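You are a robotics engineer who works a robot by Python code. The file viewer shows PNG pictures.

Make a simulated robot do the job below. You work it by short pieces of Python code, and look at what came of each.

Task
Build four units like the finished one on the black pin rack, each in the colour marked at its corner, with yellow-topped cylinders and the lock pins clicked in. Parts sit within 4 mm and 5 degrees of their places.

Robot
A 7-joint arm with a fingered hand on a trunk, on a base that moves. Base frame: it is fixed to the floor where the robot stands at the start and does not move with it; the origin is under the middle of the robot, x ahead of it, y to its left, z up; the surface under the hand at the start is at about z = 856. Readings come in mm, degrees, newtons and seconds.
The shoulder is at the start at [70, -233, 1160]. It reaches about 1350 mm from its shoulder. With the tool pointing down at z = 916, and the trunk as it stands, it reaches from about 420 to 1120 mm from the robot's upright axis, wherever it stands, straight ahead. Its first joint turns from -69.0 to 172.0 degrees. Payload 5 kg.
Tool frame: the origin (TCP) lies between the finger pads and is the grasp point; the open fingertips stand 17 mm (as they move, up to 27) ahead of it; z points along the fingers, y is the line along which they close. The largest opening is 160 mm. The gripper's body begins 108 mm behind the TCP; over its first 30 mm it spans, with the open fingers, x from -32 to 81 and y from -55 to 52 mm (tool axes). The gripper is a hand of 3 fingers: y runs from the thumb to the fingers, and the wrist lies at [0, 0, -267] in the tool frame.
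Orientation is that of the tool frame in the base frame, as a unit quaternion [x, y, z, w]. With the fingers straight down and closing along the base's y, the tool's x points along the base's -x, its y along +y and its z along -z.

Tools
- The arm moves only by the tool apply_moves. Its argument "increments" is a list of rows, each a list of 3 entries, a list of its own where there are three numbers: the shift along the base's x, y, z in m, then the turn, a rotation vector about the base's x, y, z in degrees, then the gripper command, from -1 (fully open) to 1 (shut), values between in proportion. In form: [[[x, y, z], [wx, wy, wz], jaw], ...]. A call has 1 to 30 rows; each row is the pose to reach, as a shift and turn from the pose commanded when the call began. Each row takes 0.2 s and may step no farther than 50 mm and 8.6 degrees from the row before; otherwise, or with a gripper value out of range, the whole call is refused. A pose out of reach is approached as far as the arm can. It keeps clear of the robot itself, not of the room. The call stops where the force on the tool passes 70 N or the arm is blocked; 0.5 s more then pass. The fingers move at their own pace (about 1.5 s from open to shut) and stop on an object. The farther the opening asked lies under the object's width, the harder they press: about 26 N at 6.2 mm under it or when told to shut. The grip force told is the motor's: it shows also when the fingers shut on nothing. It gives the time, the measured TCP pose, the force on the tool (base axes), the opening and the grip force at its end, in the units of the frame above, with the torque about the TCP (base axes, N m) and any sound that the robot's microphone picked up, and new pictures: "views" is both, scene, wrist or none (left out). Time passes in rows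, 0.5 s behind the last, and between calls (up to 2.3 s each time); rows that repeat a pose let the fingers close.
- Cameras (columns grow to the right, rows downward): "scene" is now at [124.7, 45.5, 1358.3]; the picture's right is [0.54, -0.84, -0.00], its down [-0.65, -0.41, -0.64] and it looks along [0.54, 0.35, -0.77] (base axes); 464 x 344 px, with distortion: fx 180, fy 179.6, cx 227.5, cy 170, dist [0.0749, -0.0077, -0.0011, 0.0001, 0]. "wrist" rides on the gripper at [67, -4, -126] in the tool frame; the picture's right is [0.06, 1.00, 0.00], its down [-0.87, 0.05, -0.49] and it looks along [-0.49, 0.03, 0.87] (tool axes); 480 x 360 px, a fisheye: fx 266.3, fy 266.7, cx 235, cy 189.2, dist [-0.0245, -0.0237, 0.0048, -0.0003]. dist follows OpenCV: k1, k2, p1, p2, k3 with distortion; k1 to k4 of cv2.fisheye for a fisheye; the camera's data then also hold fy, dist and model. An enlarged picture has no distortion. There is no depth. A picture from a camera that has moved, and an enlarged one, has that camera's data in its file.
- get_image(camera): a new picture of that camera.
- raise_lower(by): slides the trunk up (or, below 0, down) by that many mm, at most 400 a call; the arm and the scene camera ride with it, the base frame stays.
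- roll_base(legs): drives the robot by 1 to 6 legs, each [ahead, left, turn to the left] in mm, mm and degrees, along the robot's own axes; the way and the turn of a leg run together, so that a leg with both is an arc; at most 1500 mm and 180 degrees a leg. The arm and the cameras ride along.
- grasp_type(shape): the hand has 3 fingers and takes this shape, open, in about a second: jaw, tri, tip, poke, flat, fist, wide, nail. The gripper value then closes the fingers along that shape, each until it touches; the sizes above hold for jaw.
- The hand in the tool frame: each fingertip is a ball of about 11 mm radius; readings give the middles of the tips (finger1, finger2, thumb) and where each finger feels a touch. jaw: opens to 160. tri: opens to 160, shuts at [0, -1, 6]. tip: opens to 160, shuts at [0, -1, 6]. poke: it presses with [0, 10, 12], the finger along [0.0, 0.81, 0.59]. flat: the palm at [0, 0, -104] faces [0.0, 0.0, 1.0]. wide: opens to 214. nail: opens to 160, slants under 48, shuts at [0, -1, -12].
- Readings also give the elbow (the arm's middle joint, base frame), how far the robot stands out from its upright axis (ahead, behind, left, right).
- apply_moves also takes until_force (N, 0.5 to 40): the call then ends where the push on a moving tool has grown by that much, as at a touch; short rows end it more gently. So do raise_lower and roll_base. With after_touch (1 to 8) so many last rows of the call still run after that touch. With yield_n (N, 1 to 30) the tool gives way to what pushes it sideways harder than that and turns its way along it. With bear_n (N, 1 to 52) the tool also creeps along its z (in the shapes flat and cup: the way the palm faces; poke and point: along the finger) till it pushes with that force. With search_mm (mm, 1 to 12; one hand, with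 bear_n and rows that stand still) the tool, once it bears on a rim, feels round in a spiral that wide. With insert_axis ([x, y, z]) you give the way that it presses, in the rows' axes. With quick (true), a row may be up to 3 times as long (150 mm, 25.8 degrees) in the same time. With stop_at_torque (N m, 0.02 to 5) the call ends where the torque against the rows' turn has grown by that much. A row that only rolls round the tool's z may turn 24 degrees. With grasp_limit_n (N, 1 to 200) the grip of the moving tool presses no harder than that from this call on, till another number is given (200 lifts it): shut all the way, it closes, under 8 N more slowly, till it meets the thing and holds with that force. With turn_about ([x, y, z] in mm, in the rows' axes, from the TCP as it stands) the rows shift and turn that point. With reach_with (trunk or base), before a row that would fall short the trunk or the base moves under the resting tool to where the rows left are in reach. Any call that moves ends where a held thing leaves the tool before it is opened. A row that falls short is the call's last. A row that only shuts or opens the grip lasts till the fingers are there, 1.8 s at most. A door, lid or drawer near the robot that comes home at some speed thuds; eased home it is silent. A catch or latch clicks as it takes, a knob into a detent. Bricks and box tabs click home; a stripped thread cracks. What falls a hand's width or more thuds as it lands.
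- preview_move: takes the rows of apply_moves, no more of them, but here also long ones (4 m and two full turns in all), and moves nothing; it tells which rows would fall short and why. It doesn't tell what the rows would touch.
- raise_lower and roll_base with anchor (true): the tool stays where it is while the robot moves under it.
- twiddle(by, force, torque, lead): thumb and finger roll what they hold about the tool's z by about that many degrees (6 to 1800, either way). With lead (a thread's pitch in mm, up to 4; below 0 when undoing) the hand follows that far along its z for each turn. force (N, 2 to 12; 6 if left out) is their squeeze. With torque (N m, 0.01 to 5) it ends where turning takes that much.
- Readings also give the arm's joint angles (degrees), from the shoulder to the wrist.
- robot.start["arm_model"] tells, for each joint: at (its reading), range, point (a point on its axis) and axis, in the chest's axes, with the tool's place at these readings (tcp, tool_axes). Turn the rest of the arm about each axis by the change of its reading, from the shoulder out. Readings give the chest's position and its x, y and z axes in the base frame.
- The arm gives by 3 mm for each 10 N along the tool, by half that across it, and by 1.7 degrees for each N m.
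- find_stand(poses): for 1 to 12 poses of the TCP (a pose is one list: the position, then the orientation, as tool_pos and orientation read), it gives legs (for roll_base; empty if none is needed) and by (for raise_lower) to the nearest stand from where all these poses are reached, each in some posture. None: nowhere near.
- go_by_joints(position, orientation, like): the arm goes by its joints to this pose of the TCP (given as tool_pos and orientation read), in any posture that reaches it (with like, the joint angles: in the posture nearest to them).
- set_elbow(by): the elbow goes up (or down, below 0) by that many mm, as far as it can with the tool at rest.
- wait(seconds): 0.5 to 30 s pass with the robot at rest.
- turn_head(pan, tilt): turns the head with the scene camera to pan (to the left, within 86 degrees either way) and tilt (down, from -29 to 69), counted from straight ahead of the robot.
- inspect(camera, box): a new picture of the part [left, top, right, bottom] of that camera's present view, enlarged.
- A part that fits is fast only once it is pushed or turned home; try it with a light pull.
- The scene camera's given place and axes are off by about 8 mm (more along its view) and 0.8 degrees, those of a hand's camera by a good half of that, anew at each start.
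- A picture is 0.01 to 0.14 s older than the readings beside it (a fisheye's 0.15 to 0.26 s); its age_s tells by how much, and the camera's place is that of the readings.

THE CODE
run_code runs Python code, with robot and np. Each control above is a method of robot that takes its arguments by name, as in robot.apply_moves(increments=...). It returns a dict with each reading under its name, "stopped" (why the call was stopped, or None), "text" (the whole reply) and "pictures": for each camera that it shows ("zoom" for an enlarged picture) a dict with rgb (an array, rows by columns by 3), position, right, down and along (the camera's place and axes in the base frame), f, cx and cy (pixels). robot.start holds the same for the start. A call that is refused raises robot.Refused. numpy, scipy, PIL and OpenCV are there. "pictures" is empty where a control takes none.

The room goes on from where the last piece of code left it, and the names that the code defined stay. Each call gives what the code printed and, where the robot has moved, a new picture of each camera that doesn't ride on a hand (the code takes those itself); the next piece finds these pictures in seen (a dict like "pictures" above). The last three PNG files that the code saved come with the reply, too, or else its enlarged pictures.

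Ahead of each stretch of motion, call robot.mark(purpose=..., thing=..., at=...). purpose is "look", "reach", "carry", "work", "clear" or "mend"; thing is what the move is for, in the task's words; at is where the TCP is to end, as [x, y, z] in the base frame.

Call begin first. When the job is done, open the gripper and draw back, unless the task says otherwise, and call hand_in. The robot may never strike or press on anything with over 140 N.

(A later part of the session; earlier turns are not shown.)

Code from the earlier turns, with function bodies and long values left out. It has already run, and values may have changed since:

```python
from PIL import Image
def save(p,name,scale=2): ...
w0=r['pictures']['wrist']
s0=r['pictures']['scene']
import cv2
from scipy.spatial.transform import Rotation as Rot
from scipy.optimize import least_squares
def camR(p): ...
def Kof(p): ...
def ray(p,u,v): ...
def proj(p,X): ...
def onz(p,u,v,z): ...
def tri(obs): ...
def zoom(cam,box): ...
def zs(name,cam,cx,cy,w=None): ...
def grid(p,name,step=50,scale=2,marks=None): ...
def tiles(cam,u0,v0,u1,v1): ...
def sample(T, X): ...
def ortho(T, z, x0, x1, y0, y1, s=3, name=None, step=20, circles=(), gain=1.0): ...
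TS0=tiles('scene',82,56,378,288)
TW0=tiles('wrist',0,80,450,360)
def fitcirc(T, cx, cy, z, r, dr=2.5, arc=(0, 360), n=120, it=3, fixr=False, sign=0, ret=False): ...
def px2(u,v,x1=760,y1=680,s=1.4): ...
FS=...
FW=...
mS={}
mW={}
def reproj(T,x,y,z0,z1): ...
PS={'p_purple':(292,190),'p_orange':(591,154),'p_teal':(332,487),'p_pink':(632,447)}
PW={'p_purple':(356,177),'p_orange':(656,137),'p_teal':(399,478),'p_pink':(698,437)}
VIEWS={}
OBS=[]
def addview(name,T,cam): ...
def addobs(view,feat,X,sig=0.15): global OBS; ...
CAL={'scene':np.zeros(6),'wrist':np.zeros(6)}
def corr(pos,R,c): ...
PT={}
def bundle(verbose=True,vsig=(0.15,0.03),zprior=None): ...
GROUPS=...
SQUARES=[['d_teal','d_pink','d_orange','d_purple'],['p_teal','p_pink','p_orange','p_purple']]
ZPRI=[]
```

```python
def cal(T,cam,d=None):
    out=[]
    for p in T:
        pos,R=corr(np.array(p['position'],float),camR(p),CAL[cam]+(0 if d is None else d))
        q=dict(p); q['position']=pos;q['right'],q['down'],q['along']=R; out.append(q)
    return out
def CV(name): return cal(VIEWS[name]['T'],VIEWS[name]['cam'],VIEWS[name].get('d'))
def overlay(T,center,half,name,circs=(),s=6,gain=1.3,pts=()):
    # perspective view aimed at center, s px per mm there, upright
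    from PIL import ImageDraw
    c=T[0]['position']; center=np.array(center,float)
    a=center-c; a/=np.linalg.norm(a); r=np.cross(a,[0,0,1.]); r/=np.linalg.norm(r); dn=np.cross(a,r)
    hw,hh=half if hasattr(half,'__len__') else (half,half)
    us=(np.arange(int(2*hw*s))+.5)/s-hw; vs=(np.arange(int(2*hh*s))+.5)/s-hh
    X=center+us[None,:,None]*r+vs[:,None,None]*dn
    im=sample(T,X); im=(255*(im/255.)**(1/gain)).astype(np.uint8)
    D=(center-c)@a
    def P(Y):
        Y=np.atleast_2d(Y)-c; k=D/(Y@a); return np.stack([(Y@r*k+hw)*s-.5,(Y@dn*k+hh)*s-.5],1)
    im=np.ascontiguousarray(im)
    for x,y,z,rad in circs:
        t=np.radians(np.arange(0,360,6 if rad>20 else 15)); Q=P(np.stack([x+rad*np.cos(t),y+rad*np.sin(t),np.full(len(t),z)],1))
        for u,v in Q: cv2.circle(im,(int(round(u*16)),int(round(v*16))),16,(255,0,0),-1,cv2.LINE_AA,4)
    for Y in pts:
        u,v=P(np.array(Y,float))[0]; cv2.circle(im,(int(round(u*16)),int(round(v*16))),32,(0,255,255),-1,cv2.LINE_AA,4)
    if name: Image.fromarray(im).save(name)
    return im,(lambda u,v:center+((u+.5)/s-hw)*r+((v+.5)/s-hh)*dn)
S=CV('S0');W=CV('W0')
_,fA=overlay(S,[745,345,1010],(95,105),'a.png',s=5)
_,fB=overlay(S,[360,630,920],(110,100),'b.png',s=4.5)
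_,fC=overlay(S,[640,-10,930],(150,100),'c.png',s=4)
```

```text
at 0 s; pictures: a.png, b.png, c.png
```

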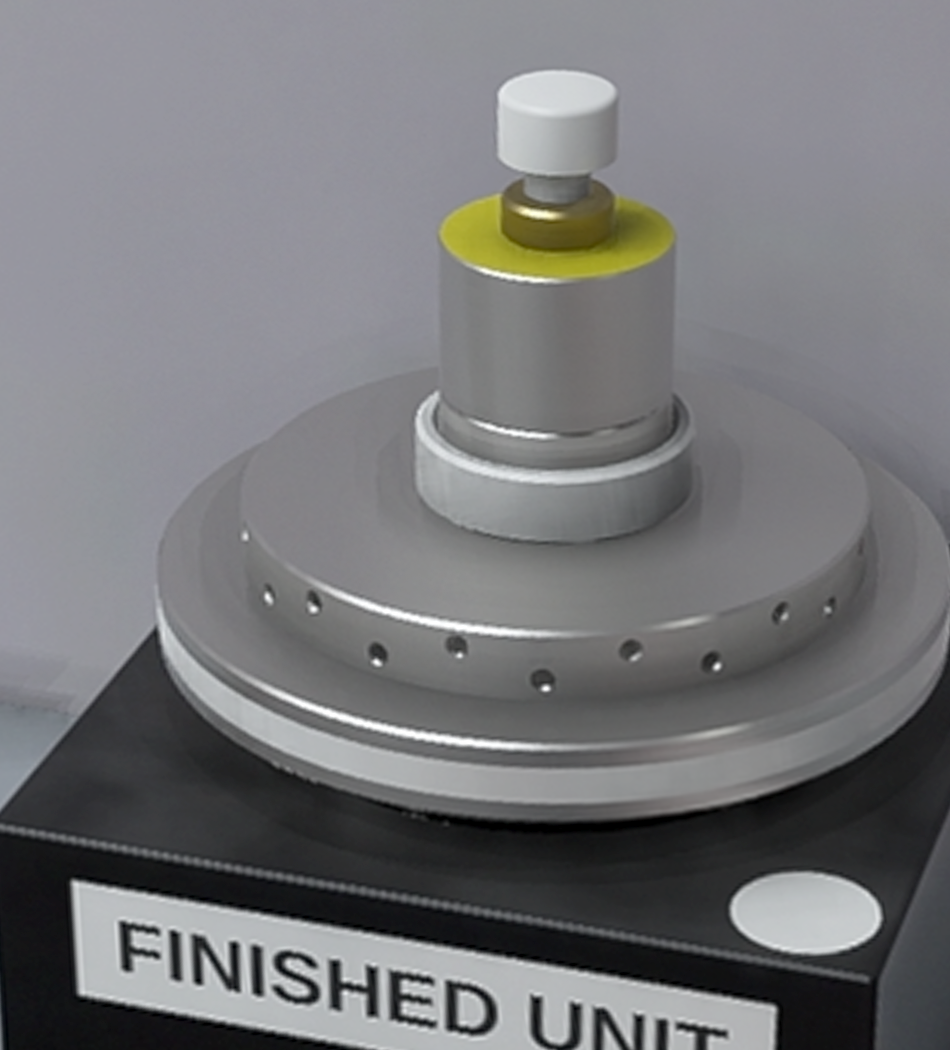

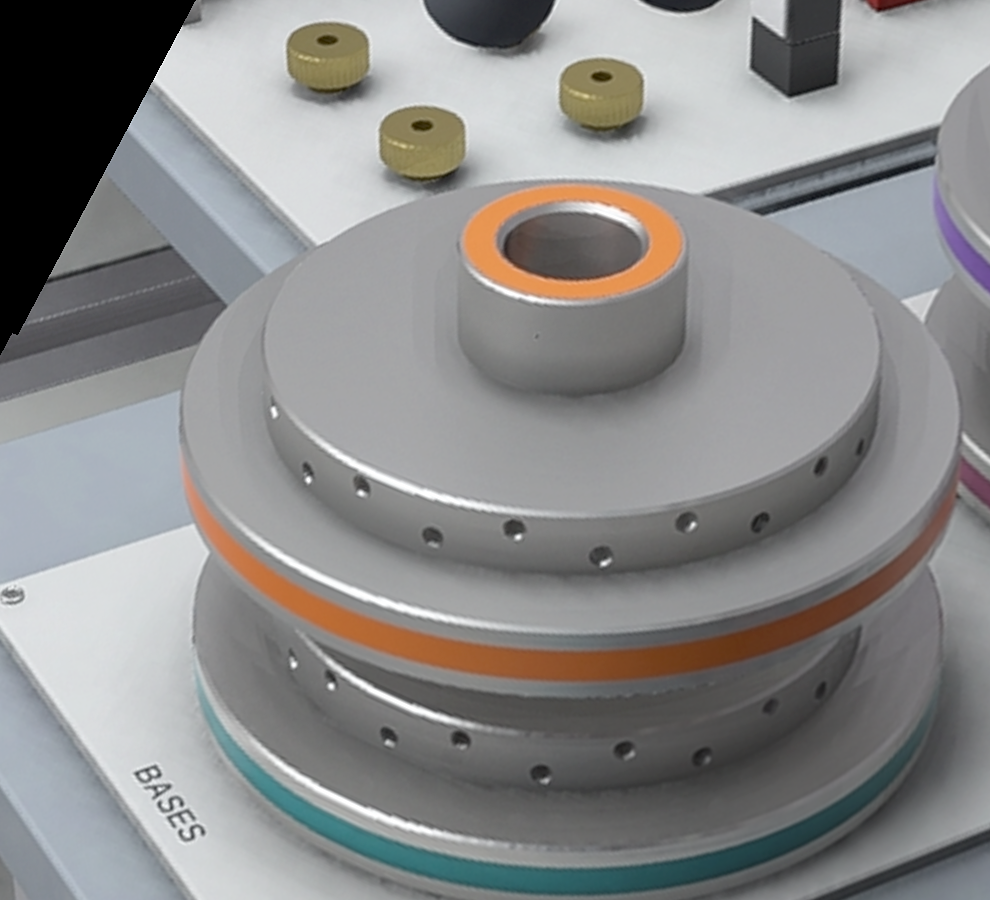

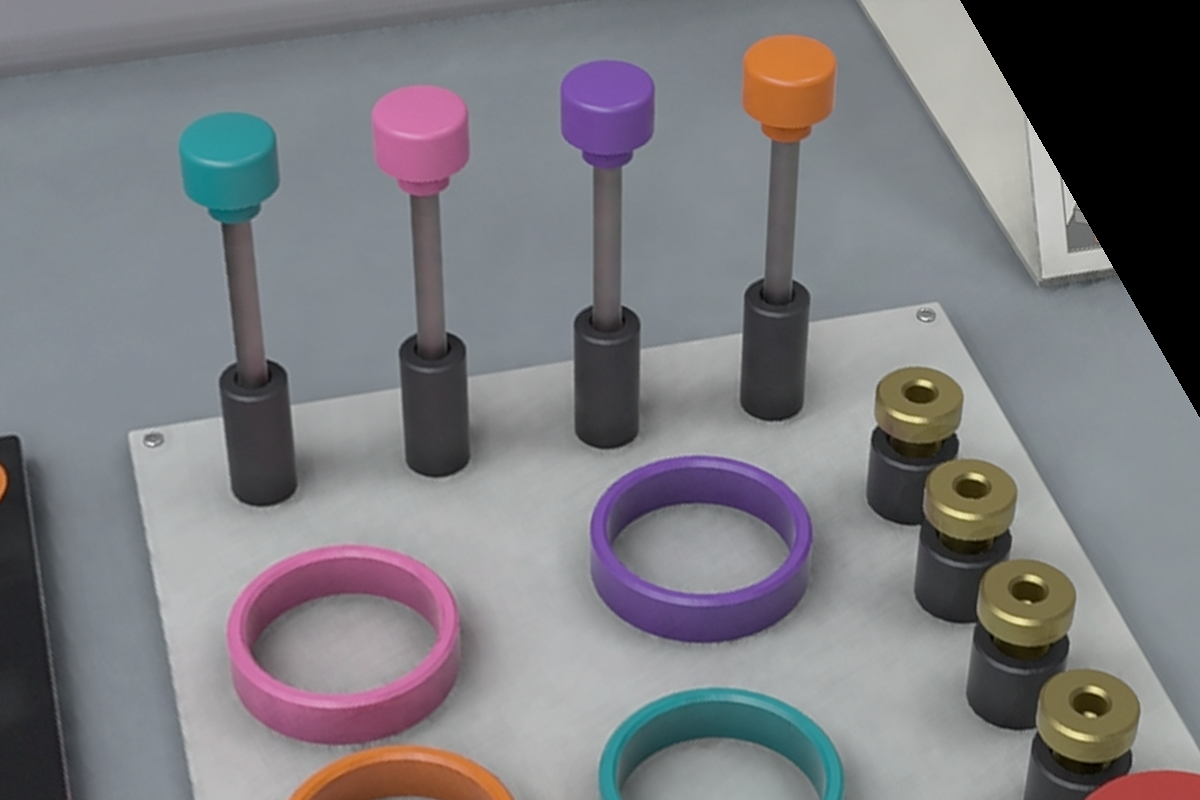

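```python
def hit(T,Y,z):
    c=T[0]['position']; return c+(Y-c)*(z-c[2])/(Y[2]-c[2])
for z in (960,970,980): print(z,hit(S,fB(573,241),z))
ortho(S,945,250,480,510,740,4,'a.png',20,gain=1.2)
ortho(W,945,250,480,510,740,4,'b.png',20,gain=1.2)
```

```text
960 [384.61 645.35 960.  ]
970 [378.19 630.09 970.  ]
980 [371.78 614.84 980.  ]
at 0 s; pictures: a.png, b.png
```

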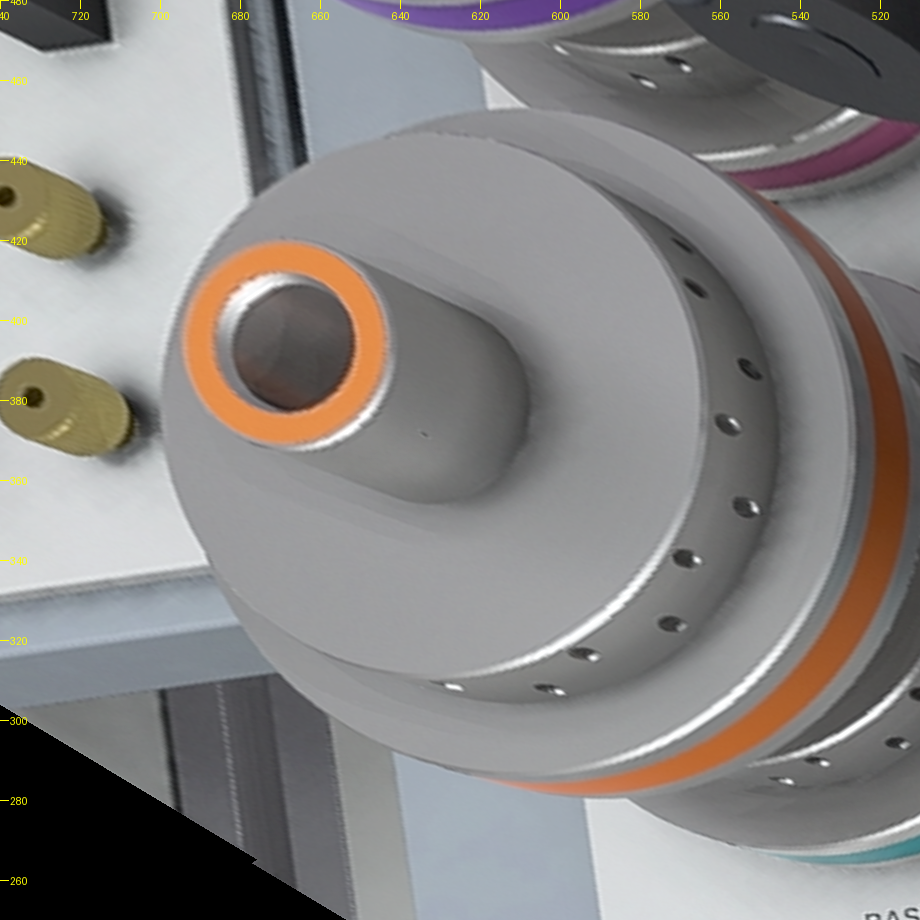

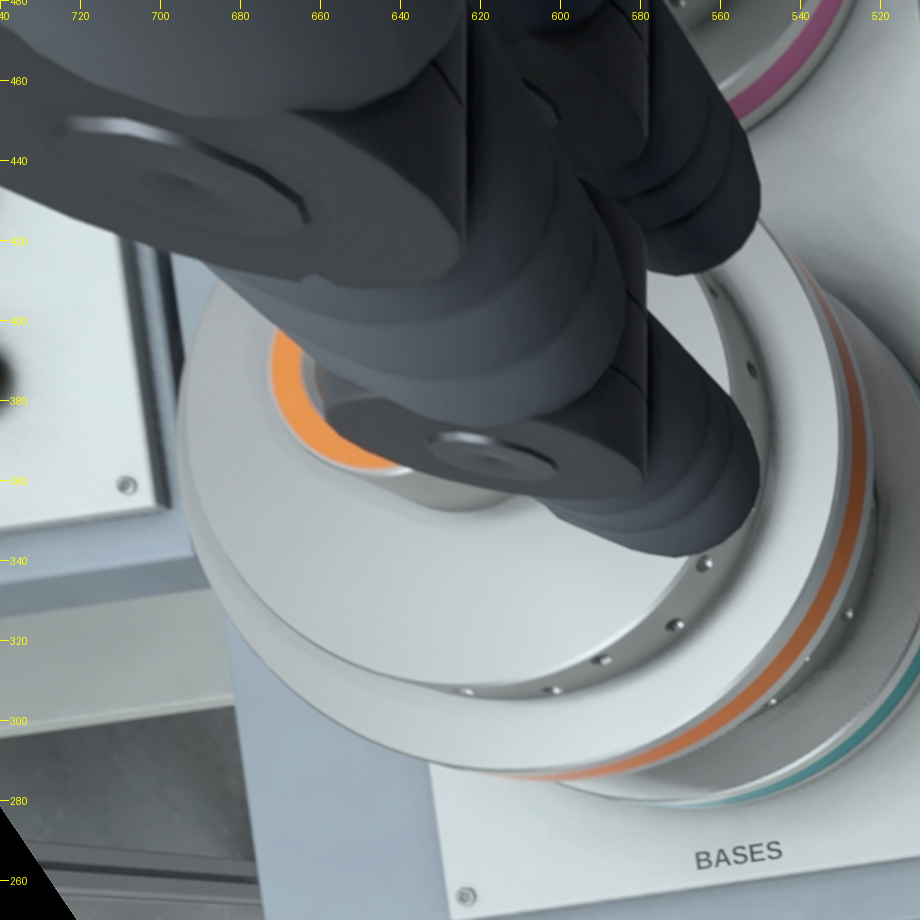

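```python
def tri2(L):
    A=np.zeros((3,3));b=np.zeros(3)
    for T,P in L:
        c=T[0]['position'];d=np.array(P,float)-c;d/=np.linalg.norm(d);M=np.eye(3)-np.outer(d,d);A+=M;b+=M@c
    X=np.linalg.solve(A,b)
    return X,[round(float(np.linalg.norm(np.cross(X-T[0]['position'],(np.array(P)-T[0]['position'])/np.linalg.norm(np.array(P)-T[0]['position'])))),2) for T,P in L]
def onaxis(T,f,z0,xy):
    # circle f fitted on plane z0 lies on the vertical axis xy: height and radius
    c=T[0]['position']; a=f[:2]-c[:2]; k=((np.array(xy)-c[:2])@a)/(a@a)
    return c[2]+k*(z0-c[2]), f[2]*k, float(np.cross(a/np.linalg.norm(a),np.array(xy)-c[:2]))
a=fitcirc(S,394.6,668.5,945,25.3,dr=1.5); b=fitcirc(W,388,647,945,25.4,dr=1.5,arc=(80,195))
print(a,b,tri2([(S,[*a[:2],945]),(W,[*b[:2],945])]))
ai=fitcirc(S,394.6,668.5,945,17.5,dr=1.5); print(ai)
a2=fitcirc(S,379,632,945,67.5,dr=2); b2=fitcirc(W,376.5,625,945,67.5,dr=2,arc=(120,235))
print(a2,b2,tri2([(S,[*a2[:2],945]),(W,[*b2[:2],945])]))
XY=tri2([(S,[*a[:2],945]),(W,[*b[:2],945])])[0][:2]
print('hubtop',onaxis(S,a,945,XY),onaxis(S,ai,945,XY),'step',onaxis(S,a2,945,XY))
C=[]
x,y=XY
for z0 in (865,919):
    C+=[(x,y,z0,83),(x,y,z0+16,83),(x,y,z0+16,66),(x,y,z0+30,66),(x,y,z0+30,24),(x,y,z0+54,24)]
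overlay(S,[x,y,920],(100,100),'a.png',s=5,circs=C)
```

```text
[394.14 667.84  25.42   0.17] [388.48 646.54  25.63   0.01] (array([372.76, 617.21, 978.21]), [0.08, 0.08])
[394.27 668.76  17.61   0.1 ]
[379.04 632.43  67.44   0.09] [378.48 624.13  69.73   0.1 ] (array([371.8 , 613.37, 958.3 ]), [0.74, 0.74])
hubtop (np.float64(978.235380231909), np.float64(23.344403527254684), 0.07739676253237349) (np.float64(978.7324936351293), np.float64(16.148957238196374), -0.13685069033513741) step (np.float64(955.5585719156516), np.float64(65.69049537356132), -0.10412944751632836)
at 0 s; pictures: a.png
```

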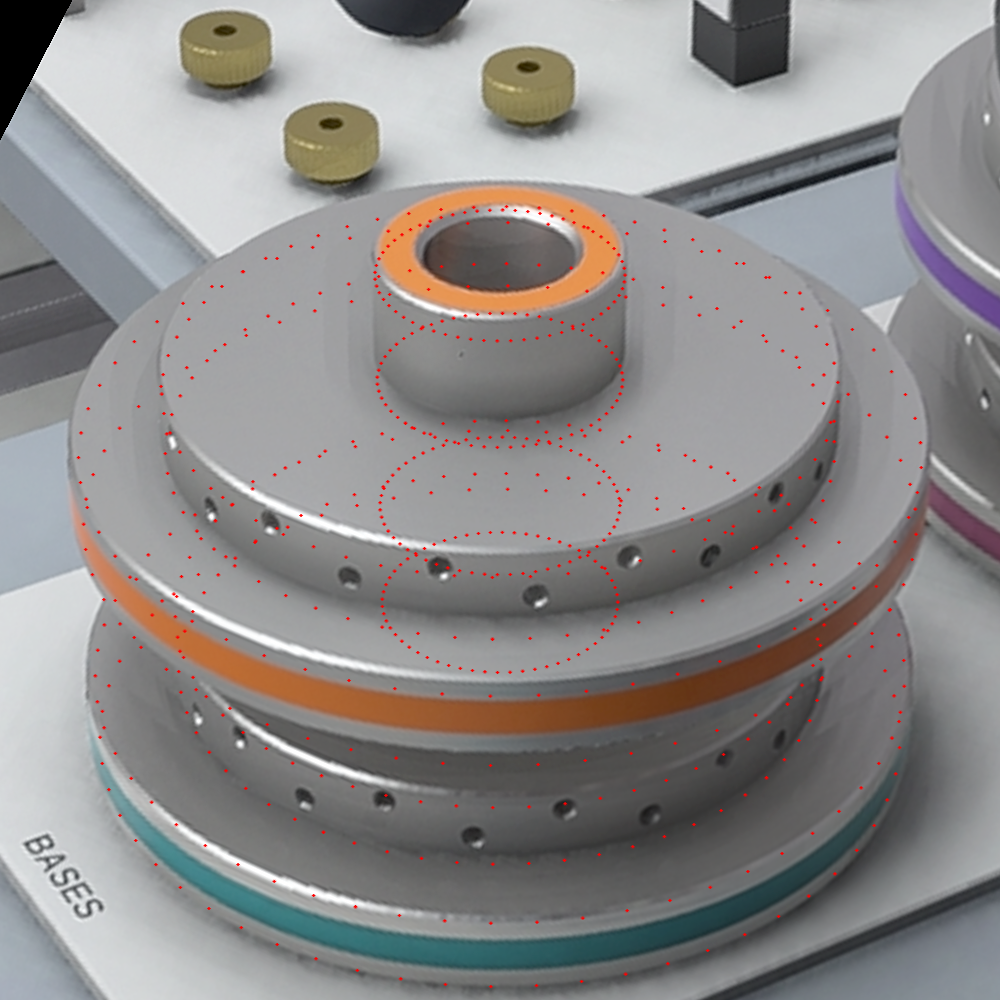

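```python
ZT=865.0
S=CV('S0')
def p2(u,v): # from c.png of uncorrected ortho (z=864, x1=860,y1=140,s=2) to a calibrated ray point
    X=np.array([860-v/2,140-u/2,864.]); d=VIEWS['S0']['R']@(X-VIEWS['S0']['pos'])
    return S[0]['position']+camR(S[0]).T@d
cyl={'y1':(216,887),'r1':(390,863),'y4':(563,840),'y2':(192,723),'y3':(366,700),'r2':(539,678)}
CY={}
for k,(u,v) in cyl.items():
    h=hit(S,p2(u,v),917.85); f=fitcirc(S,h[0],h[1],917.85,7.3,dr=1.2); g=fitcirc(S,f[0],f[1],917.85,24,dr=1.2,arc=(-100,100)); CY[k]=f[:2]; print(k,f,g)
ortho(S,ZT,330,740,-180,130,2.6,'a.png',20,gain=1.3)
ortho(S,917.85,350,530,-170,70,4.5,'b.png',20,gain=1.3)
```

```text
y1 [395.57  26.71   7.34   0.05] [395.36  26.92  24.28   0.07]
r1 [406.44 -51.01   7.18   0.11] [406.26 -50.74  24.16   0.07]
y4 [ 417.27 -128.43    7.37    0.02] [ 417.24 -128.42   24.09    0.02]
y2 [468.24  36.9    7.33   0.02] [468.21  36.96  24.08   0.08]
y3 [479.08 -40.68   7.34   0.06] [479.09 -40.6   24.05   0.08]
r2 [ 489.37 -117.98    6.78    0.02] [ 489.65 -117.99   24.31    0.02]
at 0 s; pictures: a.png, b.png
```

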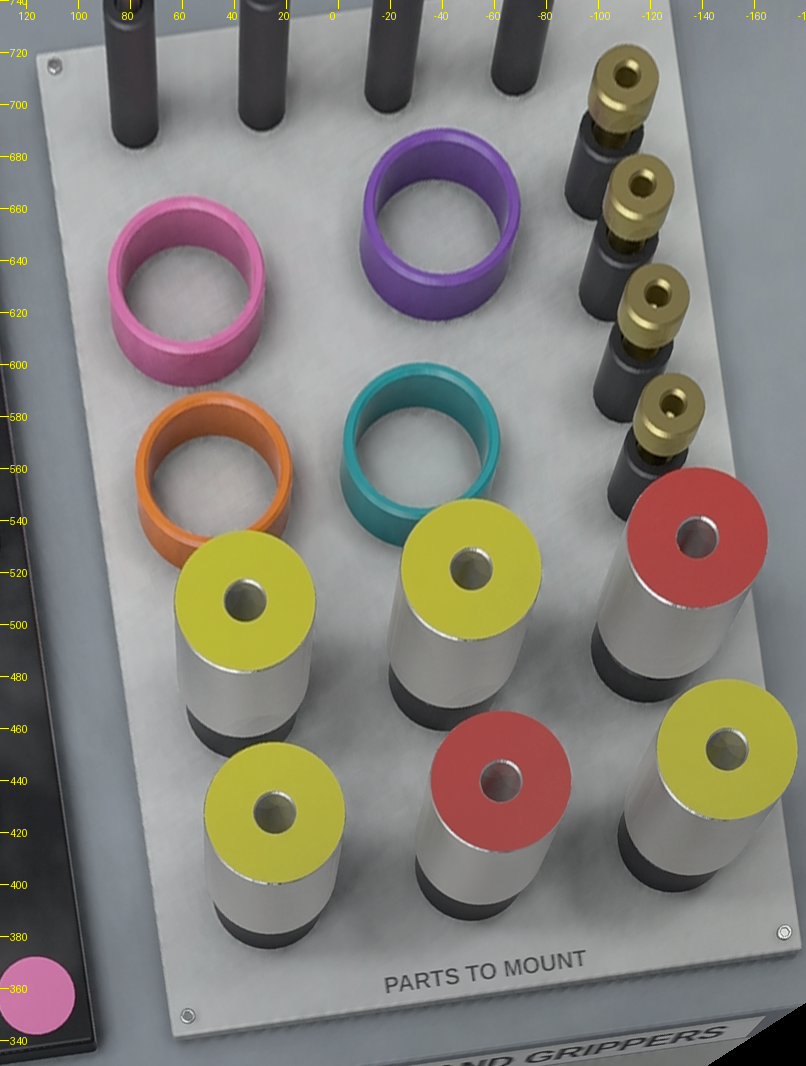

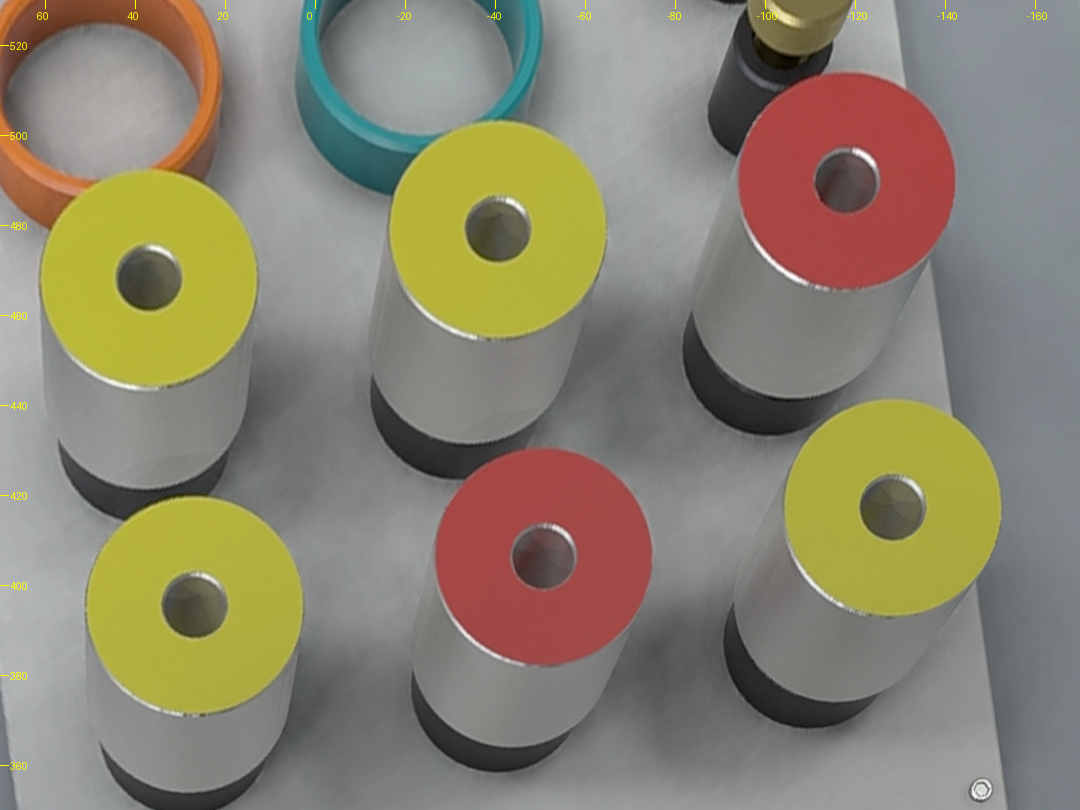

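```python
def p3(u,v): return np.array([740-v/2.6,130-u/2.6])
# lock pin holders: foot circle
LH={}
for k,(u,v) in {'teal':(135,125),'pink':(262,107),'purple':(388,89),'orange':(515,71)}.items():
    f=fitcirc(S,*p3(u,v),ZT,9,dr=1.5,arc=(100,250)); LH[k]=f; print('lockholder',k,f)
for k,(u,v) in {'teal':(228,135),'pink':(420,108),'purple':(608,83),'orange':(790,57)}.items():
    h=hit(S,fC(u,v),990); f=fitcirc(S,h[0],h[1],990,10.5,dr=2,arc=(-90,90)); print('head',k,f,onaxis(S,f,990,LH[k][:2]))
BH={}
for k,(u,v) in {'b4':(594,190),'b3':(608,291),'b2':(623,392),'b1':(637,494)}.items():
    f=fitcirc(S,*p3(u,v),ZT,11,dr=1.5,arc=(70,175)); BH[k]=f; print('bushholder',k,f)
for k,(u,v) in {'b4':(626,74),'b3':(642,183),'b2':(657,293),'b1':(673,402)}.items():
    f=fitcirc(S,*p3(u,v),ZT,5.2,dr=1.2);g=fitcirc(S,*f[:2],ZT,12,dr=1.5,arc=(-100,80)); print('bushtop',k,f,g,onaxis(S,f,ZT,BH[k][:2]),onaxis(S,g,ZT,BH[k][:2]))
RG={}
for k,(u,v,u2,v2) in {'pink':(187,274,187,311),'purple':(442,206,438,244),'orange':(213,469,213,501),'teal':(422,440,418,473)}.items():
    f=fitcirc(S,*p3(u,v),ZT,30,dr=1.5,arc=(-90,90)); g=fitcirc(S,*p3(u2,v2),ZT,25.3,dr=1.5,arc=(-45,45),fixr=True); h=fitcirc(S,*p3(u2,v2),ZT,29.3,dr=1.5,arc=(110,250) if k in('pink','purple') else (100,150))
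    i=fitcirc(S,*f[:2],ZT,26,dr=1.2,arc=(130,230))
    print('ring',k,f,g,h,i,onaxis(S,f,ZT,g[:2])); RG[k]=g[:2]
# cylinder bottom edge
for k in ('y1','y4','r1'):
    x,y=CY[k]
C=[(*CY['y4'],917.85,24.1),(*CY['y4'],883,24.1),(*CY['y4'],865,22)]
overlay(S,[*CY['y4'],895],(45,50),'a.png',s=9,circs=C)
overlay(S,[610,-113,890],(50,70),'b.png',s=7)
```

```text
lockholder teal [691.59  77.86   9.13   0.01]
lockholder pink [698.36  29.33   9.07   0.01]
lockholder purple [705.16 -19.3    9.08   0.01]
lockholder orange [712.04 -67.94   9.12   0.08]
head teal [677.41  77.1   11.41   0.09] (np.float64(980.558018331079), np.float64(11.706319833048758), -0.026507058099188185)
head pink [684.57  29.95  11.23   0.08] (np.float64(980.9365656072557), np.float64(11.507053409305609), -0.2063500454802707)
head purple [690.7  -17.63  11.48   0.08] (np.float64(980.6038534250883), np.float64(11.776515860817991), 0.0009188906176831324)
head orange [697.6  -65.    11.46   0.09] (np.float64(980.718672534397), np.float64(11.749964036575452), -0.07250036767257484)
bushholder b4 [667.   -99.23  12.07   0.02]
bushholder b3 [ 628.   -104.5    11.9     0.02]
bushholder b2 [ 589.15 -110.09   11.98    0.02]
bushholder b1 [ 550.16 -115.46   11.9     0.01]
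bushtop b4 [ 711.51 -111.25    5.46    0.02] [ 710.38 -110.92   12.56    0.09] (np.float64(902.4759118128419), np.float64(5.043441263309926), -0.13437189239303393) (np.float64(901.5874831782049), np.float64(11.617300525034624), -0.14625734118666855)
bushtop b3 [ 669.39 -117.17    5.44    0.08] [ 668.18 -116.74   12.69    0.09] (np.float64(902.6184963366054), np.float64(5.023459181489076), 0.02102206328288503) (np.float64(901.5857140679151), np.float64(11.736238427472959), -0.031702802563785326)
bushtop b2 [ 627.22 -123.13    5.44    0.07] [ 626.04 -122.62   12.73    0.02] (np.float64(902.5281200253986), np.float64(5.0222352316477785), -0.04335199069527107) (np.float64(901.4227089540002), np.float64(11.779939027511377), -0.13541216549771207)
bushtop b1 [ 585.05 -129.04    5.46    0.03] [ 583.88 -128.54   12.75    0.01] (np.float64(902.6191981658686), np.float64(5.035999965699042), 0.014471032614864043) (np.float64(901.4388552514424), np.float64(11.796581353856748), -0.022740388096906372)
ring pink [634.25  58.24  30.22   0.08] [620.09  57.96  25.3    0.02] [620.45  57.92  29.44   0.02] [634.79  58.39  26.12   0.11] (np.float64(878.7615756869591), np.float64(29.36494719045865), 0.04761050331736527)
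ring purple [660.43 -40.05  30.22   0.05] [645.5  -37.72  25.3    0.08] [645.83 -37.68  29.39   0.01] [660.38 -40.02  25.77   0.08] (np.float64(878.7712852633879), np.float64(29.36552856916564), -0.1230063681281024)
ring orange [559.17  47.74  30.2    0.08] [547.1   47.73  25.3    0.02] [547.28  48.11  29.03   0.01] [559.94  47.81  26.52   0.1 ] (np.float64(878.7992970356181), np.float64(29.342607656682887), 0.017801034833841767)
ring teal [570.25 -32.27  30.26   0.01] [558.02 -30.15  25.3    0.02] [558.35 -29.93  29.28   0.01] [570.58 -32.39  26.05   0.09] (np.float64(878.612649426298), np.float64(29.41293981307264), -0.08474446650801326)
at 0 s; pictures: a.png, b.png
```

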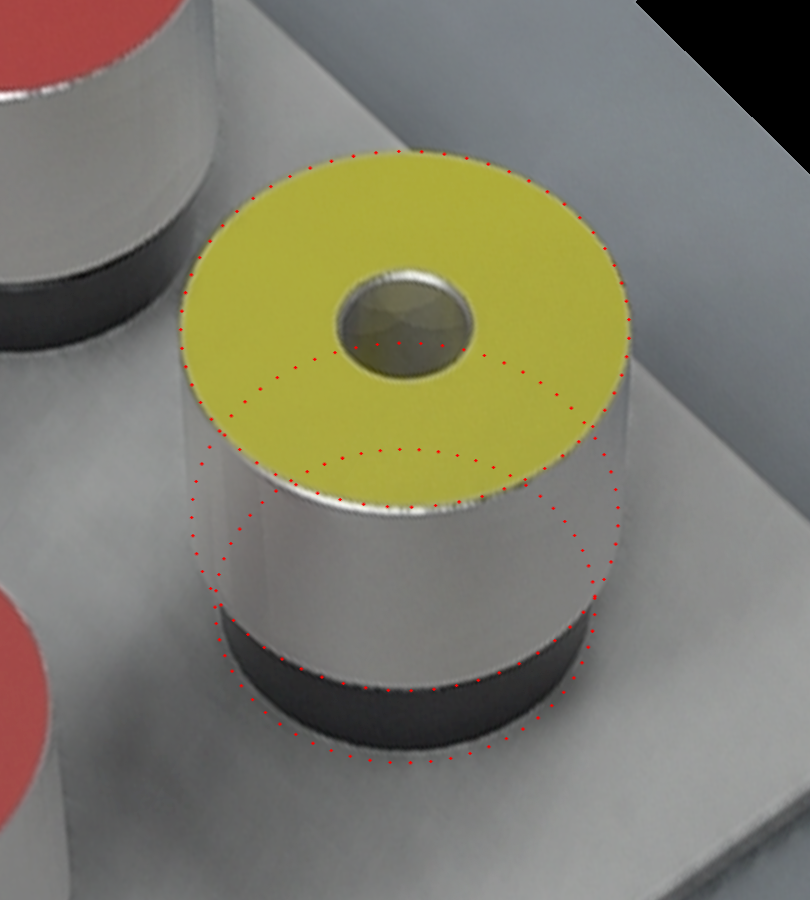

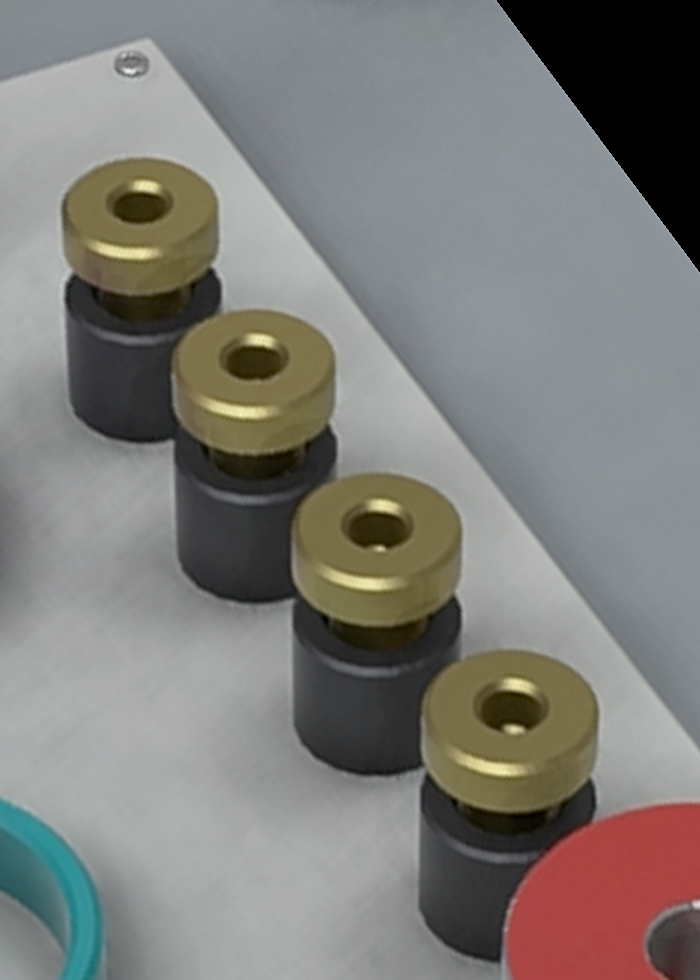

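```python
last=robot.start
R0=Rot.from_matrix(np.diag([-1.,1,-1]))
def Ryaw(psi): return Rot.from_euler('z',psi,degrees=True)*R0
def pose(r=None):
    r=r or last; return np.array(r['tool_pos'],float),Rot.from_quat(r['orientation'])
def row(P,psi,g,base=None):
    p,R=base or pose()
    Rt=Ryaw(psi) if np.isscalar(psi) else psi
    return [list(map(float,(np.array(P,float)-p)/1000)),list(map(float,(Rt*R.inv()).as_rotvec(degrees=True))),float(g)]
tests={'base_o':(373,617,960),'base_pu':(570,645,910),'rk_or':(607,227,1000),'rk_pink':(418,201,900),'rk_teal':(392,389,900),'y1':(395,27,900),'y4':(417,-128,900),'y4hi':(417,-128,1030),'ring':(645,-38,870),'pin':(712,-68,1130)}
for psi in (0,45,-45,90,-90):
    for k,P in tests.items():
        r=robot.preview_move(increments=[row(P,psi,-1)])
        print(psi,k,r['text'][:260].replace('\n',' | '))
```

```text
75.0, 894.0], [482.0, 136.0, 897.0]]
45 rk_teal every row is in reach | fingertips at the last pose, as now bent (base frame): [[317.0, 442.0, 894.0], [338.0, 463.0, 894.0], [456.0, 324.0, 897.0]]
45 y1 every row is in reach | fingertips at the last pose, as now bent (base frame): [[320.0, 80.0, 894.0], [341.0, 101.0, 894.0], [459.0, -38.0, 897.0]]
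45 y4 would fall short: row 1 (row 1: joint 4 at its end (1 is at the shoulder); short by 164.0 mm and 13.0 degrees; the last pose is in reach with the trunk moved by -200.0 mm; with reach_with the robot looks for a place from which the rows are in reach) | fingertips
45 y4hi would fall short: row 1 (row 1: joint 4 at its end (1 is at the shoulder); short by 92.0 mm and 8.0 degrees; the last pose is in reach with the trunk moved by -100.0 mm; with reach_with the robot looks for a place from which the rows are in reach) | fingertips a
45 ring every row is in reach | fingertips at the last pose, as now bent (base frame): [[570.0, 15.0, 864.0], [591.0, 36.0, 864.0], [709.0, -103.0, 867.0]]
45 pin every row is in reach | fingertips at the last pose, as now bent (base frame): [[637.0, -15.0, 1124.0], [658.0, 6.0, 1124.0], [776.0, -133.0, 1127.0]]
-45 base_o would fall short: row 1 (row 1: the arm would meet the robot's body; short by 286.0 mm and 42.0 degrees; no clear posture reaches the last pose from here; it does with the base 0.0 mm ahead and 200.0 to the left; with reach_with the robot looks for a place fro
-45 base_pu would fall short: row 1 (row 1: the arm would meet the robot's body; short by 392.0 mm and 40.0 degrees; no clear posture reaches the last pose from here; it does with the base 0.0 mm ahead and 200.0 to the left; with reach_with the robot looks for a place fro
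-45 rk_or every row is in reach | fingertips at the last pose, as now bent (base frame): [[659.0, 301.0, 994.0], [680.0, 280.0, 994.0], [541.0, 162.0, 997.0]]
-45 rk_pink every row is in reach | fingertips at the last pose, as now bent (base frame): [[470.0, 275.0, 894.0], [491.0, 254.0, 894.0], [352.0, 136.0, 897.0]]
-45 rk_teal every row is in reach | fingertips at the last pose, as now bent (base frame): [[444.0, 463.0, 894.0], [465.0, 442.0, 894.0], [326.0, 324.0, 897.0]]
-45 y1 would fall short: row 1 (row 1: joint 4, 5, 7 at its end (1 is at the shoulder); short by 11.0 mm and 2.0 degrees; the last pose is in reach with the trunk moved by -100.0 mm; with reach_with the robot looks for a place from which the rows are in reach) | finger
-45 y4 would fall short: row 1 (row 1: joint 4 at its end (1 is at the shoulder); short by 164.0 mm and 13.0 degrees; the last pose is in reach with the trunk moved by -200.0 mm; with reach_with the robot looks for a place from which the rows are in reach) | fingertips
-45 y4hi would fall short: row 1 (row 1: joint 4 at its end (1 is at the shoulder); short by 90.0 mm and 8.0 degrees; the last pose is in reach with the trunk moved by -50.0 mm; with reach_with the robot looks for a place from which the rows are in reach) | fingertips at
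-45 ring every row is in reach | fingertips at the last pose, as now bent (base frame): [[697.0, 36.0, 864.0], [718.0, 15.0, 864.0], [579.0, -103.0, 867.0]]
-45 pin every row is in reach | fingertips at the last pose, as now bent (base frame): [[764.0, 6.0, 1124.0], [785.0, -15.0, 1124.0], [646.0, -133.0, 1127.0]]
90 base_o would fall short: row 1 (row 1: the arm would meet the robot's body; short by 281.0 mm and 82.0 degrees; no clear posture reaches the last pose from here; it does with the base 0.0 mm ahead and 200.0 to the left; with reach_with the robot looks for a place fro
90 base_pu would fall short: row 1 (row 1: the arm would meet the robot's body; short by 391.0 mm and 80.0 degrees; no clear posture reaches the last pose from here; it does with the base 0.0 mm ahead and 200.0 to the left; with reach_with the robot looks for a place fro
90 rk_or every row is in reach | fingertips at the last pose, as now bent (base frame): [[516.0, 212.0, 994.0], [516.0, 242.0, 994.0], [698.0, 227.0, 997.0]]
90 rk_pink every row is in reach | fingertips at the last pose, as now bent (base frame): [[327.0, 186.0, 894.0], [327.0, 216.0, 894.0], [509.0, 201.0, 897.0]]
90 rk_teal every row is in reach | fingertips at the last pose, as now bent (base frame): [[301.0, 374.0, 894.0], [301.0, 404.0, 894.0], [483.0, 389.0, 897.0]]
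90 y1 every row is in reach | fingertips at the last pose, as now bent (base frame): [[304.0, 12.0, 894.0], [304.0, 42.0, 894.0], [486.0, 27.0, 897.0]]
90 y4 would fall short: row 1 (row 1: joint 4 at its end (1 is at the shoulder); short by 164.0 mm and 27.0 degrees; the last pose is in reach with the trunk moved by -200.0 mm; with reach_with the robot looks for a place from which the rows are in reach) | fingertips
90 y4hi would fall short: row 1 (row 1: joint 4 at its end (1 is at the shoulder); short by 92.0 mm and 15.0 degrees; the last pose is in reach with the trunk moved by -100.0 mm; with reach_with the robot looks for a place from which the rows are in reach) | fingertips 
90 ring every row is in reach | fingertips at the last pose, as now bent (base frame): [[554.0, -53.0, 864.0], [554.0, -23.0, 864.0], [736.0, -38.0, 867.0]]
90 pin every row is in reach | fingertips at the last pose, as now bent (base frame): [[621.0, -83.0, 1124.0], [621.0, -53.0, 1124.0], [803.0, -68.0, 1127.0]]
-90 base_o would fall short: row 1 (row 1: the arm would meet the robot's body; short by 281.0 mm and 82.0 degrees; no clear posture reaches the last pose from here; it does with the base 0.0 mm ahead and 300.0 to the left and the trunk moved by -150.0; with reach_with t
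-90 base_pu would fall short: row 1 (row 1: the arm would meet the robot's body; short by 371.0 mm and 76.0 degrees; no clear posture reaches the last pose from here; it does with the base 0.0 mm ahead and 200.0 to the left and the trunk moved by 150.0; with reach_with th
-90 rk_or would fall short: row 1 (row 1: joint 5, 7 at its end (1 is at the shoulder); short by 104.0 mm and 27.0 degrees; another posture of the arm reaches the last pose; with reach_with the robot looks for a place from which the rows are in reach) | fingertips at the 
-90 rk_pink would fall short: row 1 (row 1: joint 5, 7 at its end (1 is at the shoulder); short by 165.0 mm and 48.0 degrees; another posture of the arm reaches the last pose; with reach_with the robot looks for a place from which the rows are in reach) | fingertips at the 
-90 rk_teal would fall short: row 1 (row 1: joint 5, 7 at its end (1 is at the shoulder); short by 124.0 mm and 45.0 degrees; another posture of the arm reaches the last pose; with reach_with the robot looks for a place from which the rows are in reach) | fingertips at the 
-90 y1 would fall short: row 1 (row 1: joint 5, 7 at its end (1 is at the shoulder); short by 245.0 mm and 52.0 degrees; another posture of the arm reaches the last pose; with reach_with the robot looks for a place from which the rows are in reach) | fingertips at the 
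-90 y4 would fall short: row 1 (row 1: joint 5, 7 at its end (1 is at the shoulder); short by 316.0 mm and 51.0 degrees; the last pose is in reach with the trunk moved by -200.0 mm; with reach_with the robot looks for a place from which the rows are in reach) | fingert
-90 y4hi would fall short: row 1 (row 1: joint 5, 7 at its end (1 is at the shoulder); short by 285.0 mm and 49.0 degrees; the last pose is in reach with the trunk moved by -50.0 mm; with reach_with the robot looks for a place from which the rows are in reach) | fingerti
-90 ring would fall short: row 1 (row 1: joint 5, 7 at its end (1 is at the shoulder); short by 123.0 mm and 19.0 degrees; another posture of the arm reaches the last pose; with reach_with the robot looks for a place from which the rows are in reach) | fingertips at the 
-90 pin every row is in reach | fingertips at the last pose, as now bent (base frame): [[801.0, -53.0, 1124.0], [801.0, -83.0, 1124.0], [619.0, -68.0, 1127.0]]
at 0 s; pictures: scene
```

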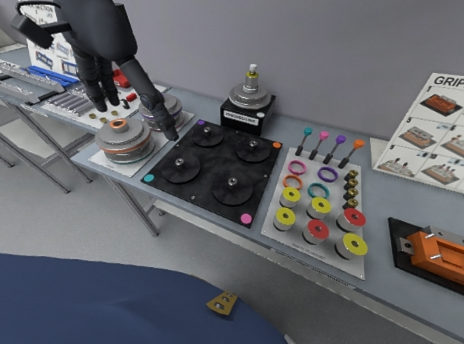

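```python
def quat(psi): return list(map(float,Ryaw(psi).as_quat()))
PP=[(373,617,900),(373,617,1050),(570,645,900),(570,645,1050),(607,227,900),(392,389,900),(392,389,1130),(417,-128,890),(417,-128,1000),(712,-68,1130),(667,-99,880),(395,27,890)]
for psi in (0,8,45):
    r=robot.find_stand(poses=[[list(map(float,P)),quat(psi)] for P in PP]) if False else None
try:
    for psi in (8,45):
        r=robot.find_stand(poses=[list(map(float,P))+quat(psi) for P in PP]); print(psi,r['text'])
except Exception as e: print(e)
def prev(seq,sh=(0,0,0)):
    r=robot.preview_move(increments=[row(np.array(P)-np.array(sh),psi,-1) for P,psi in seq])
    return r['text'].split('\n')[0][:200]
for sh in [(-100,300,0),(-100,400,0),(-150,350,0),(-150,450,0),(-200,400,0),(-100,500,0)]:
    for psi in (8,50):
        seq=[((373,617,1050),psi),((373,617,900),psi),((570,645,900),psi),((607,227,1000),psi),((392,389,900),psi),((395,27,890),psi),((417,-128,890),psi),((667,-99,870),psi),((712,-68,1130),psi),((392,389,1130),psi)]
        print(sh,psi,prev(seq,sh))
```

```text
8 legs: [[-75.0, 225.0, 0.0]]
by: 100.0
45 legs: [[-75.0, 225.0, 0.0]]
by: 100.0
(-100, 300, 0) 8 every row is in reach
(-100, 300, 0) 50 every row is in reach
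(-100, 400, 0) 8 would fall short: row 7 (row 7: joint 3, 5 at its end (1 is at the shoulder); short by 26.0 mm and 0.0 degrees; another posture of the arm reaches the last pose; with reach_with the robot looks for a 
(-100, 400, 0) 50 would fall short: row 7 (row 7: joint 3, 5 at its end (1 is at the shoulder); short by 26.0 mm and 0.0 degrees; another posture of the arm reaches the last pose; with reach_with the robot looks for a 
(-150, 350, 0) 8 every row is in reach
(-150, 350, 0) 50 every row is in reach
(-150, 450, 0) 8 would fall short: row 7 (row 7: joint 3, 5 at its end (1 is at the shoulder); short by 14.0 mm and 0.0 degrees; another posture of the arm reaches the last pose; with reach_with the robot looks for a 
(-150, 450, 0) 50 would fall short: row 7 (row 7: joint 3, 5 at its end (1 is at the shoulder); short by 11.0 mm and 0.0 degrees; another posture of the arm reaches the last pose; with reach_with the robot looks for a 
(-200, 400, 0) 8 every row is in reach
(-200, 400, 0) 50 every row is in reach
(-100, 500, 0) 8 would fall short: row 7, 8 (row 7: joint 3, 5 at its end (1 is at the shoulder); short by 144.0 mm and 0.0 degrees; another posture of the arm reaches the last pose; with reach_with the robot looks fo
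(-100, 500, 0) 50 would fall short: row 7, 8 (row 7: joint 3, 5 at its end (1 is at the shoulder); short by 144.0 mm and 0.0 degrees; another posture of the arm reaches the last pose; with reach_with the robot looks fo
at 0 s; pictures: scene
```

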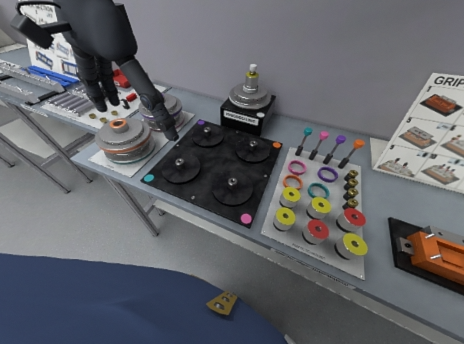

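```python
for sh in [(-140,340,0),(-150,320,0)]:
    for psi in (-37,8,53,98):
        seq=[((373,617,1050),psi),((373,617,900),psi),((570,645,900),psi),((607,227,1000),psi),((392,389,900),psi),((395,27,890),psi),((417,-128,890),psi),((667,-99,870),psi),((712,-68,1130),psi),((392,389,1130),psi)]
        print(sh,psi,prev(seq,sh))
```

```text
(-140, 340, 0) -37 every row is in reach
(-140, 340, 0) 8 every row is in reach
(-140, 340, 0) 53 every row is in reach
(-140, 340, 0) 98 every row is in reach
(-150, 320, 0) -37 every row is in reach
(-150, 320, 0) 8 every row is in reach
(-150, 320, 0) 53 every row is in reach
(-150, 320, 0) 98 every row is in reach
at 0 s; pictures: scene
```

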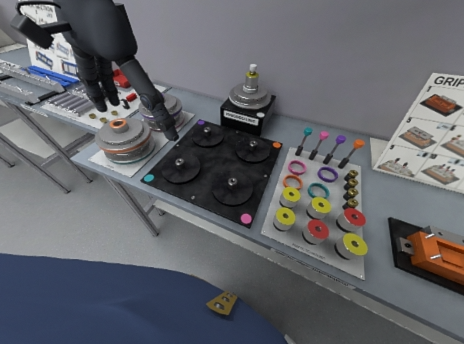

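```python
im=ortho([w0],0,-700,700,-700,1300,0.5,'a.png',100)
im=ortho([s0],0,-700,700,-700,1300,0.5,'b.png',100)
```

```text
at 0 s; pictures: a.png, b.png
```

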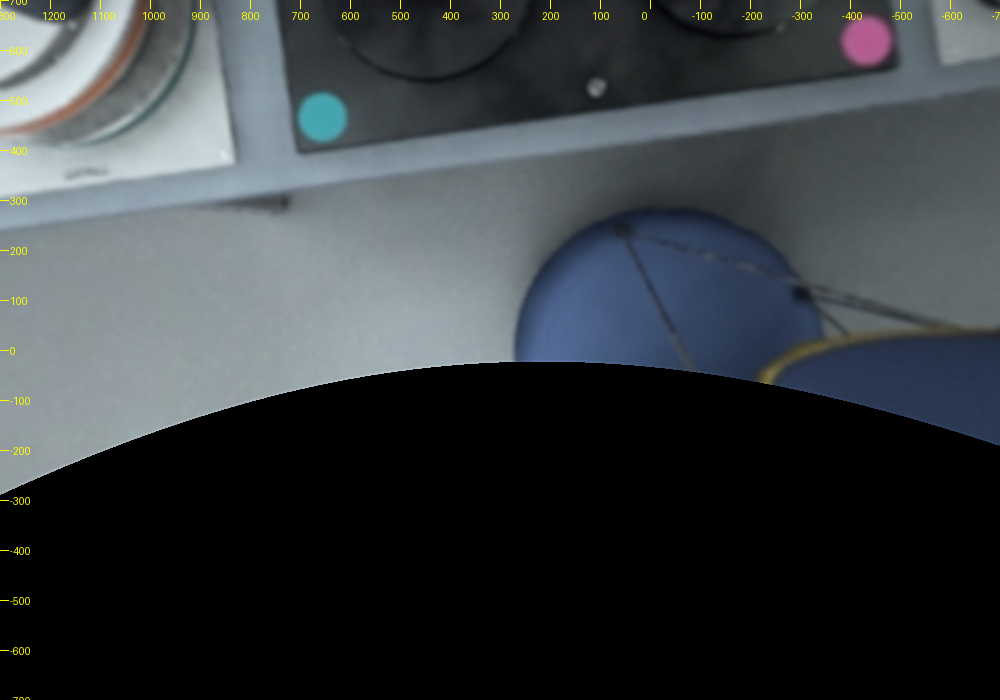

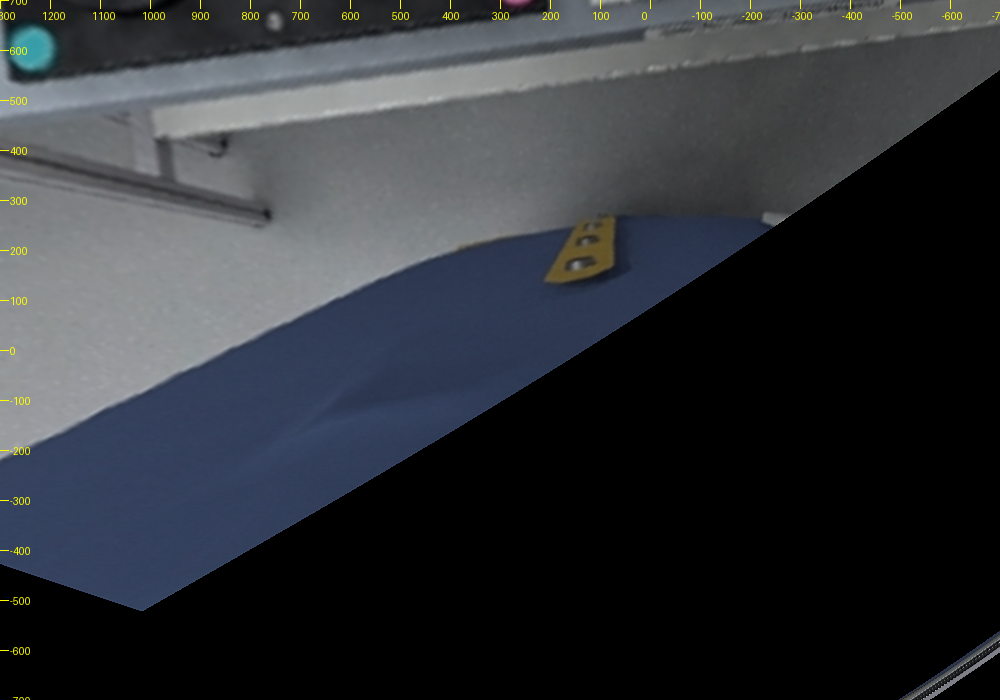

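```python
LOG=[]
def show(r,extra=''):
    keys=['clock','tool_pos','orientation','force','torque','finger_gap','grasp_force','fingertips']
    print(extra,'| stopped:',r.get('stopped'),'|',' '.join(f"{k}={r[k]}" for k in keys if k in r))
    known=set(keys)|{'stopped','text','pictures','shape','joint angles','elbow','trunk travel left (down, up)','robot x, y, heading','stands out','chest position','chest axes','head pan, tilt'}
    o={k:v for k,v in r.items() if k not in known}
    if o: print('    ',o)
def upd(r,extra='',quiet=False):
    global last
    last=r; LOG.append({k:v for k,v in r.items() if k!='pictures'})
    if not quiet: show(r,extra)
    return r
robot.mark(purpose='reach',thing='orange base',at=[165,711,1135])
r=upd(robot.roll_base(legs=[[-140,340,0]])); print(r['text'])
robot.mark(purpose='look',thing='pin rack and parts',at=list(last['tool_pos']))
r=upd(robot.turn_head(pan=-6,tilt=44)); print(r['text'])
w1=robot.get_image(camera='wrist')['pictures']['wrist']; save(w1,'a.png')
```

```text
| stopped: None | clock=2.2 tool_pos=[171.1, 707.8, 1135.5] orientation=[0.004, 1.0, -0.002, 0.0] force=[-0.1, 0.3, -0.2] torque=[-0.06, 0.02, -0.01] finger_gap=160.1 grasp_force=0.0 fingertips=[[15.3, 90.7, 6.2], [-15.1, 90.2, 6.1], [-0.8, -92.4, 3.9]]
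clock: 2.2
tool_pos: [171.1, 707.8, 1135.5]
orientation: [0.004, 1.0, -0.002, 0.0]
force: [-0.1, 0.3, -0.2]
torque: [-0.06, 0.02, -0.01]
finger_gap: 160.1
grasp_force: 0.0
shape: jaw
fingertips: [[15.3, 90.7, 6.2], [-15.1, 90.2, 6.1], [-0.8, -92.4, 3.9]]
joint angles: [130.3, -16.7, -74.6, 103.7, -81.1, 37.3, 128.7]
elbow: [327.1, 297.4, 1508.3]
trunk travel left (down, up): [-550.0, 390.0]
robot x, y, heading: [-132.3, 339.5, -0.5]
stands out: [571.0, 280.0, 475.0, 316.0]
chest position: [-135.5, 341.1, 1159.2]
chest axes: [[1.0, -0.0095, -0.0018], [0.0095, 1.0, -0.0029], [0.0018, 0.0028, 1.0]]
head pan, tilt: [32.7, 49.9]
 | stopped: None | clock=3.6 tool_pos=[171.0, 705.7, 1136.2] orientation=[0.004, 1.0, 0.0, 0.0] force=[-0.5, 0.4, 0.5] torque=[0.02, 0.0, 0.0] finger_gap=160.1 grasp_force=0.1 fingertips=[[15.3, 90.7, 6.2], [-15.1, 90.2, 6.1], [-0.8, -92.4, 3.9]]
clock: 3.6
tool_pos: [171.0, 705.7, 1136.2]
orientation: [0.004, 1.0, 0.0, 0.0]
force: [-0.5, 0.4, 0.5]
torque: [0.02, 0.0, 0.0]
finger_gap: 160.1
grasp_force: 0.1
shape: jaw
fingertips: [[15.3, 90.7, 6.2], [-15.1, 90.2, 6.1], [-0.8, -92.4, 3.9]]
joint angles: [130.3, -16.9, -74.6, 103.5, -81.1, 37.3, 128.8]
elbow: [325.4, 296.7, 1509.0]
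trunk travel left (down, up): [-550.0, 390.0]
robot x, y, heading: [-139.9, 335.8, -0.7]
stands out: [572.0, 280.0, 473.0, 319.0]
chest position: [-135.1, 336.4, 1160.9]
chest axes: [[0.9999, -0.0095, -0.0031], [0.0095, 1.0, -0.0002], [0.0031, 0.0001, 1.0]]
head pan, tilt: [-5.9, 44.0]
at 4 s; pictures: scene, a.png
```

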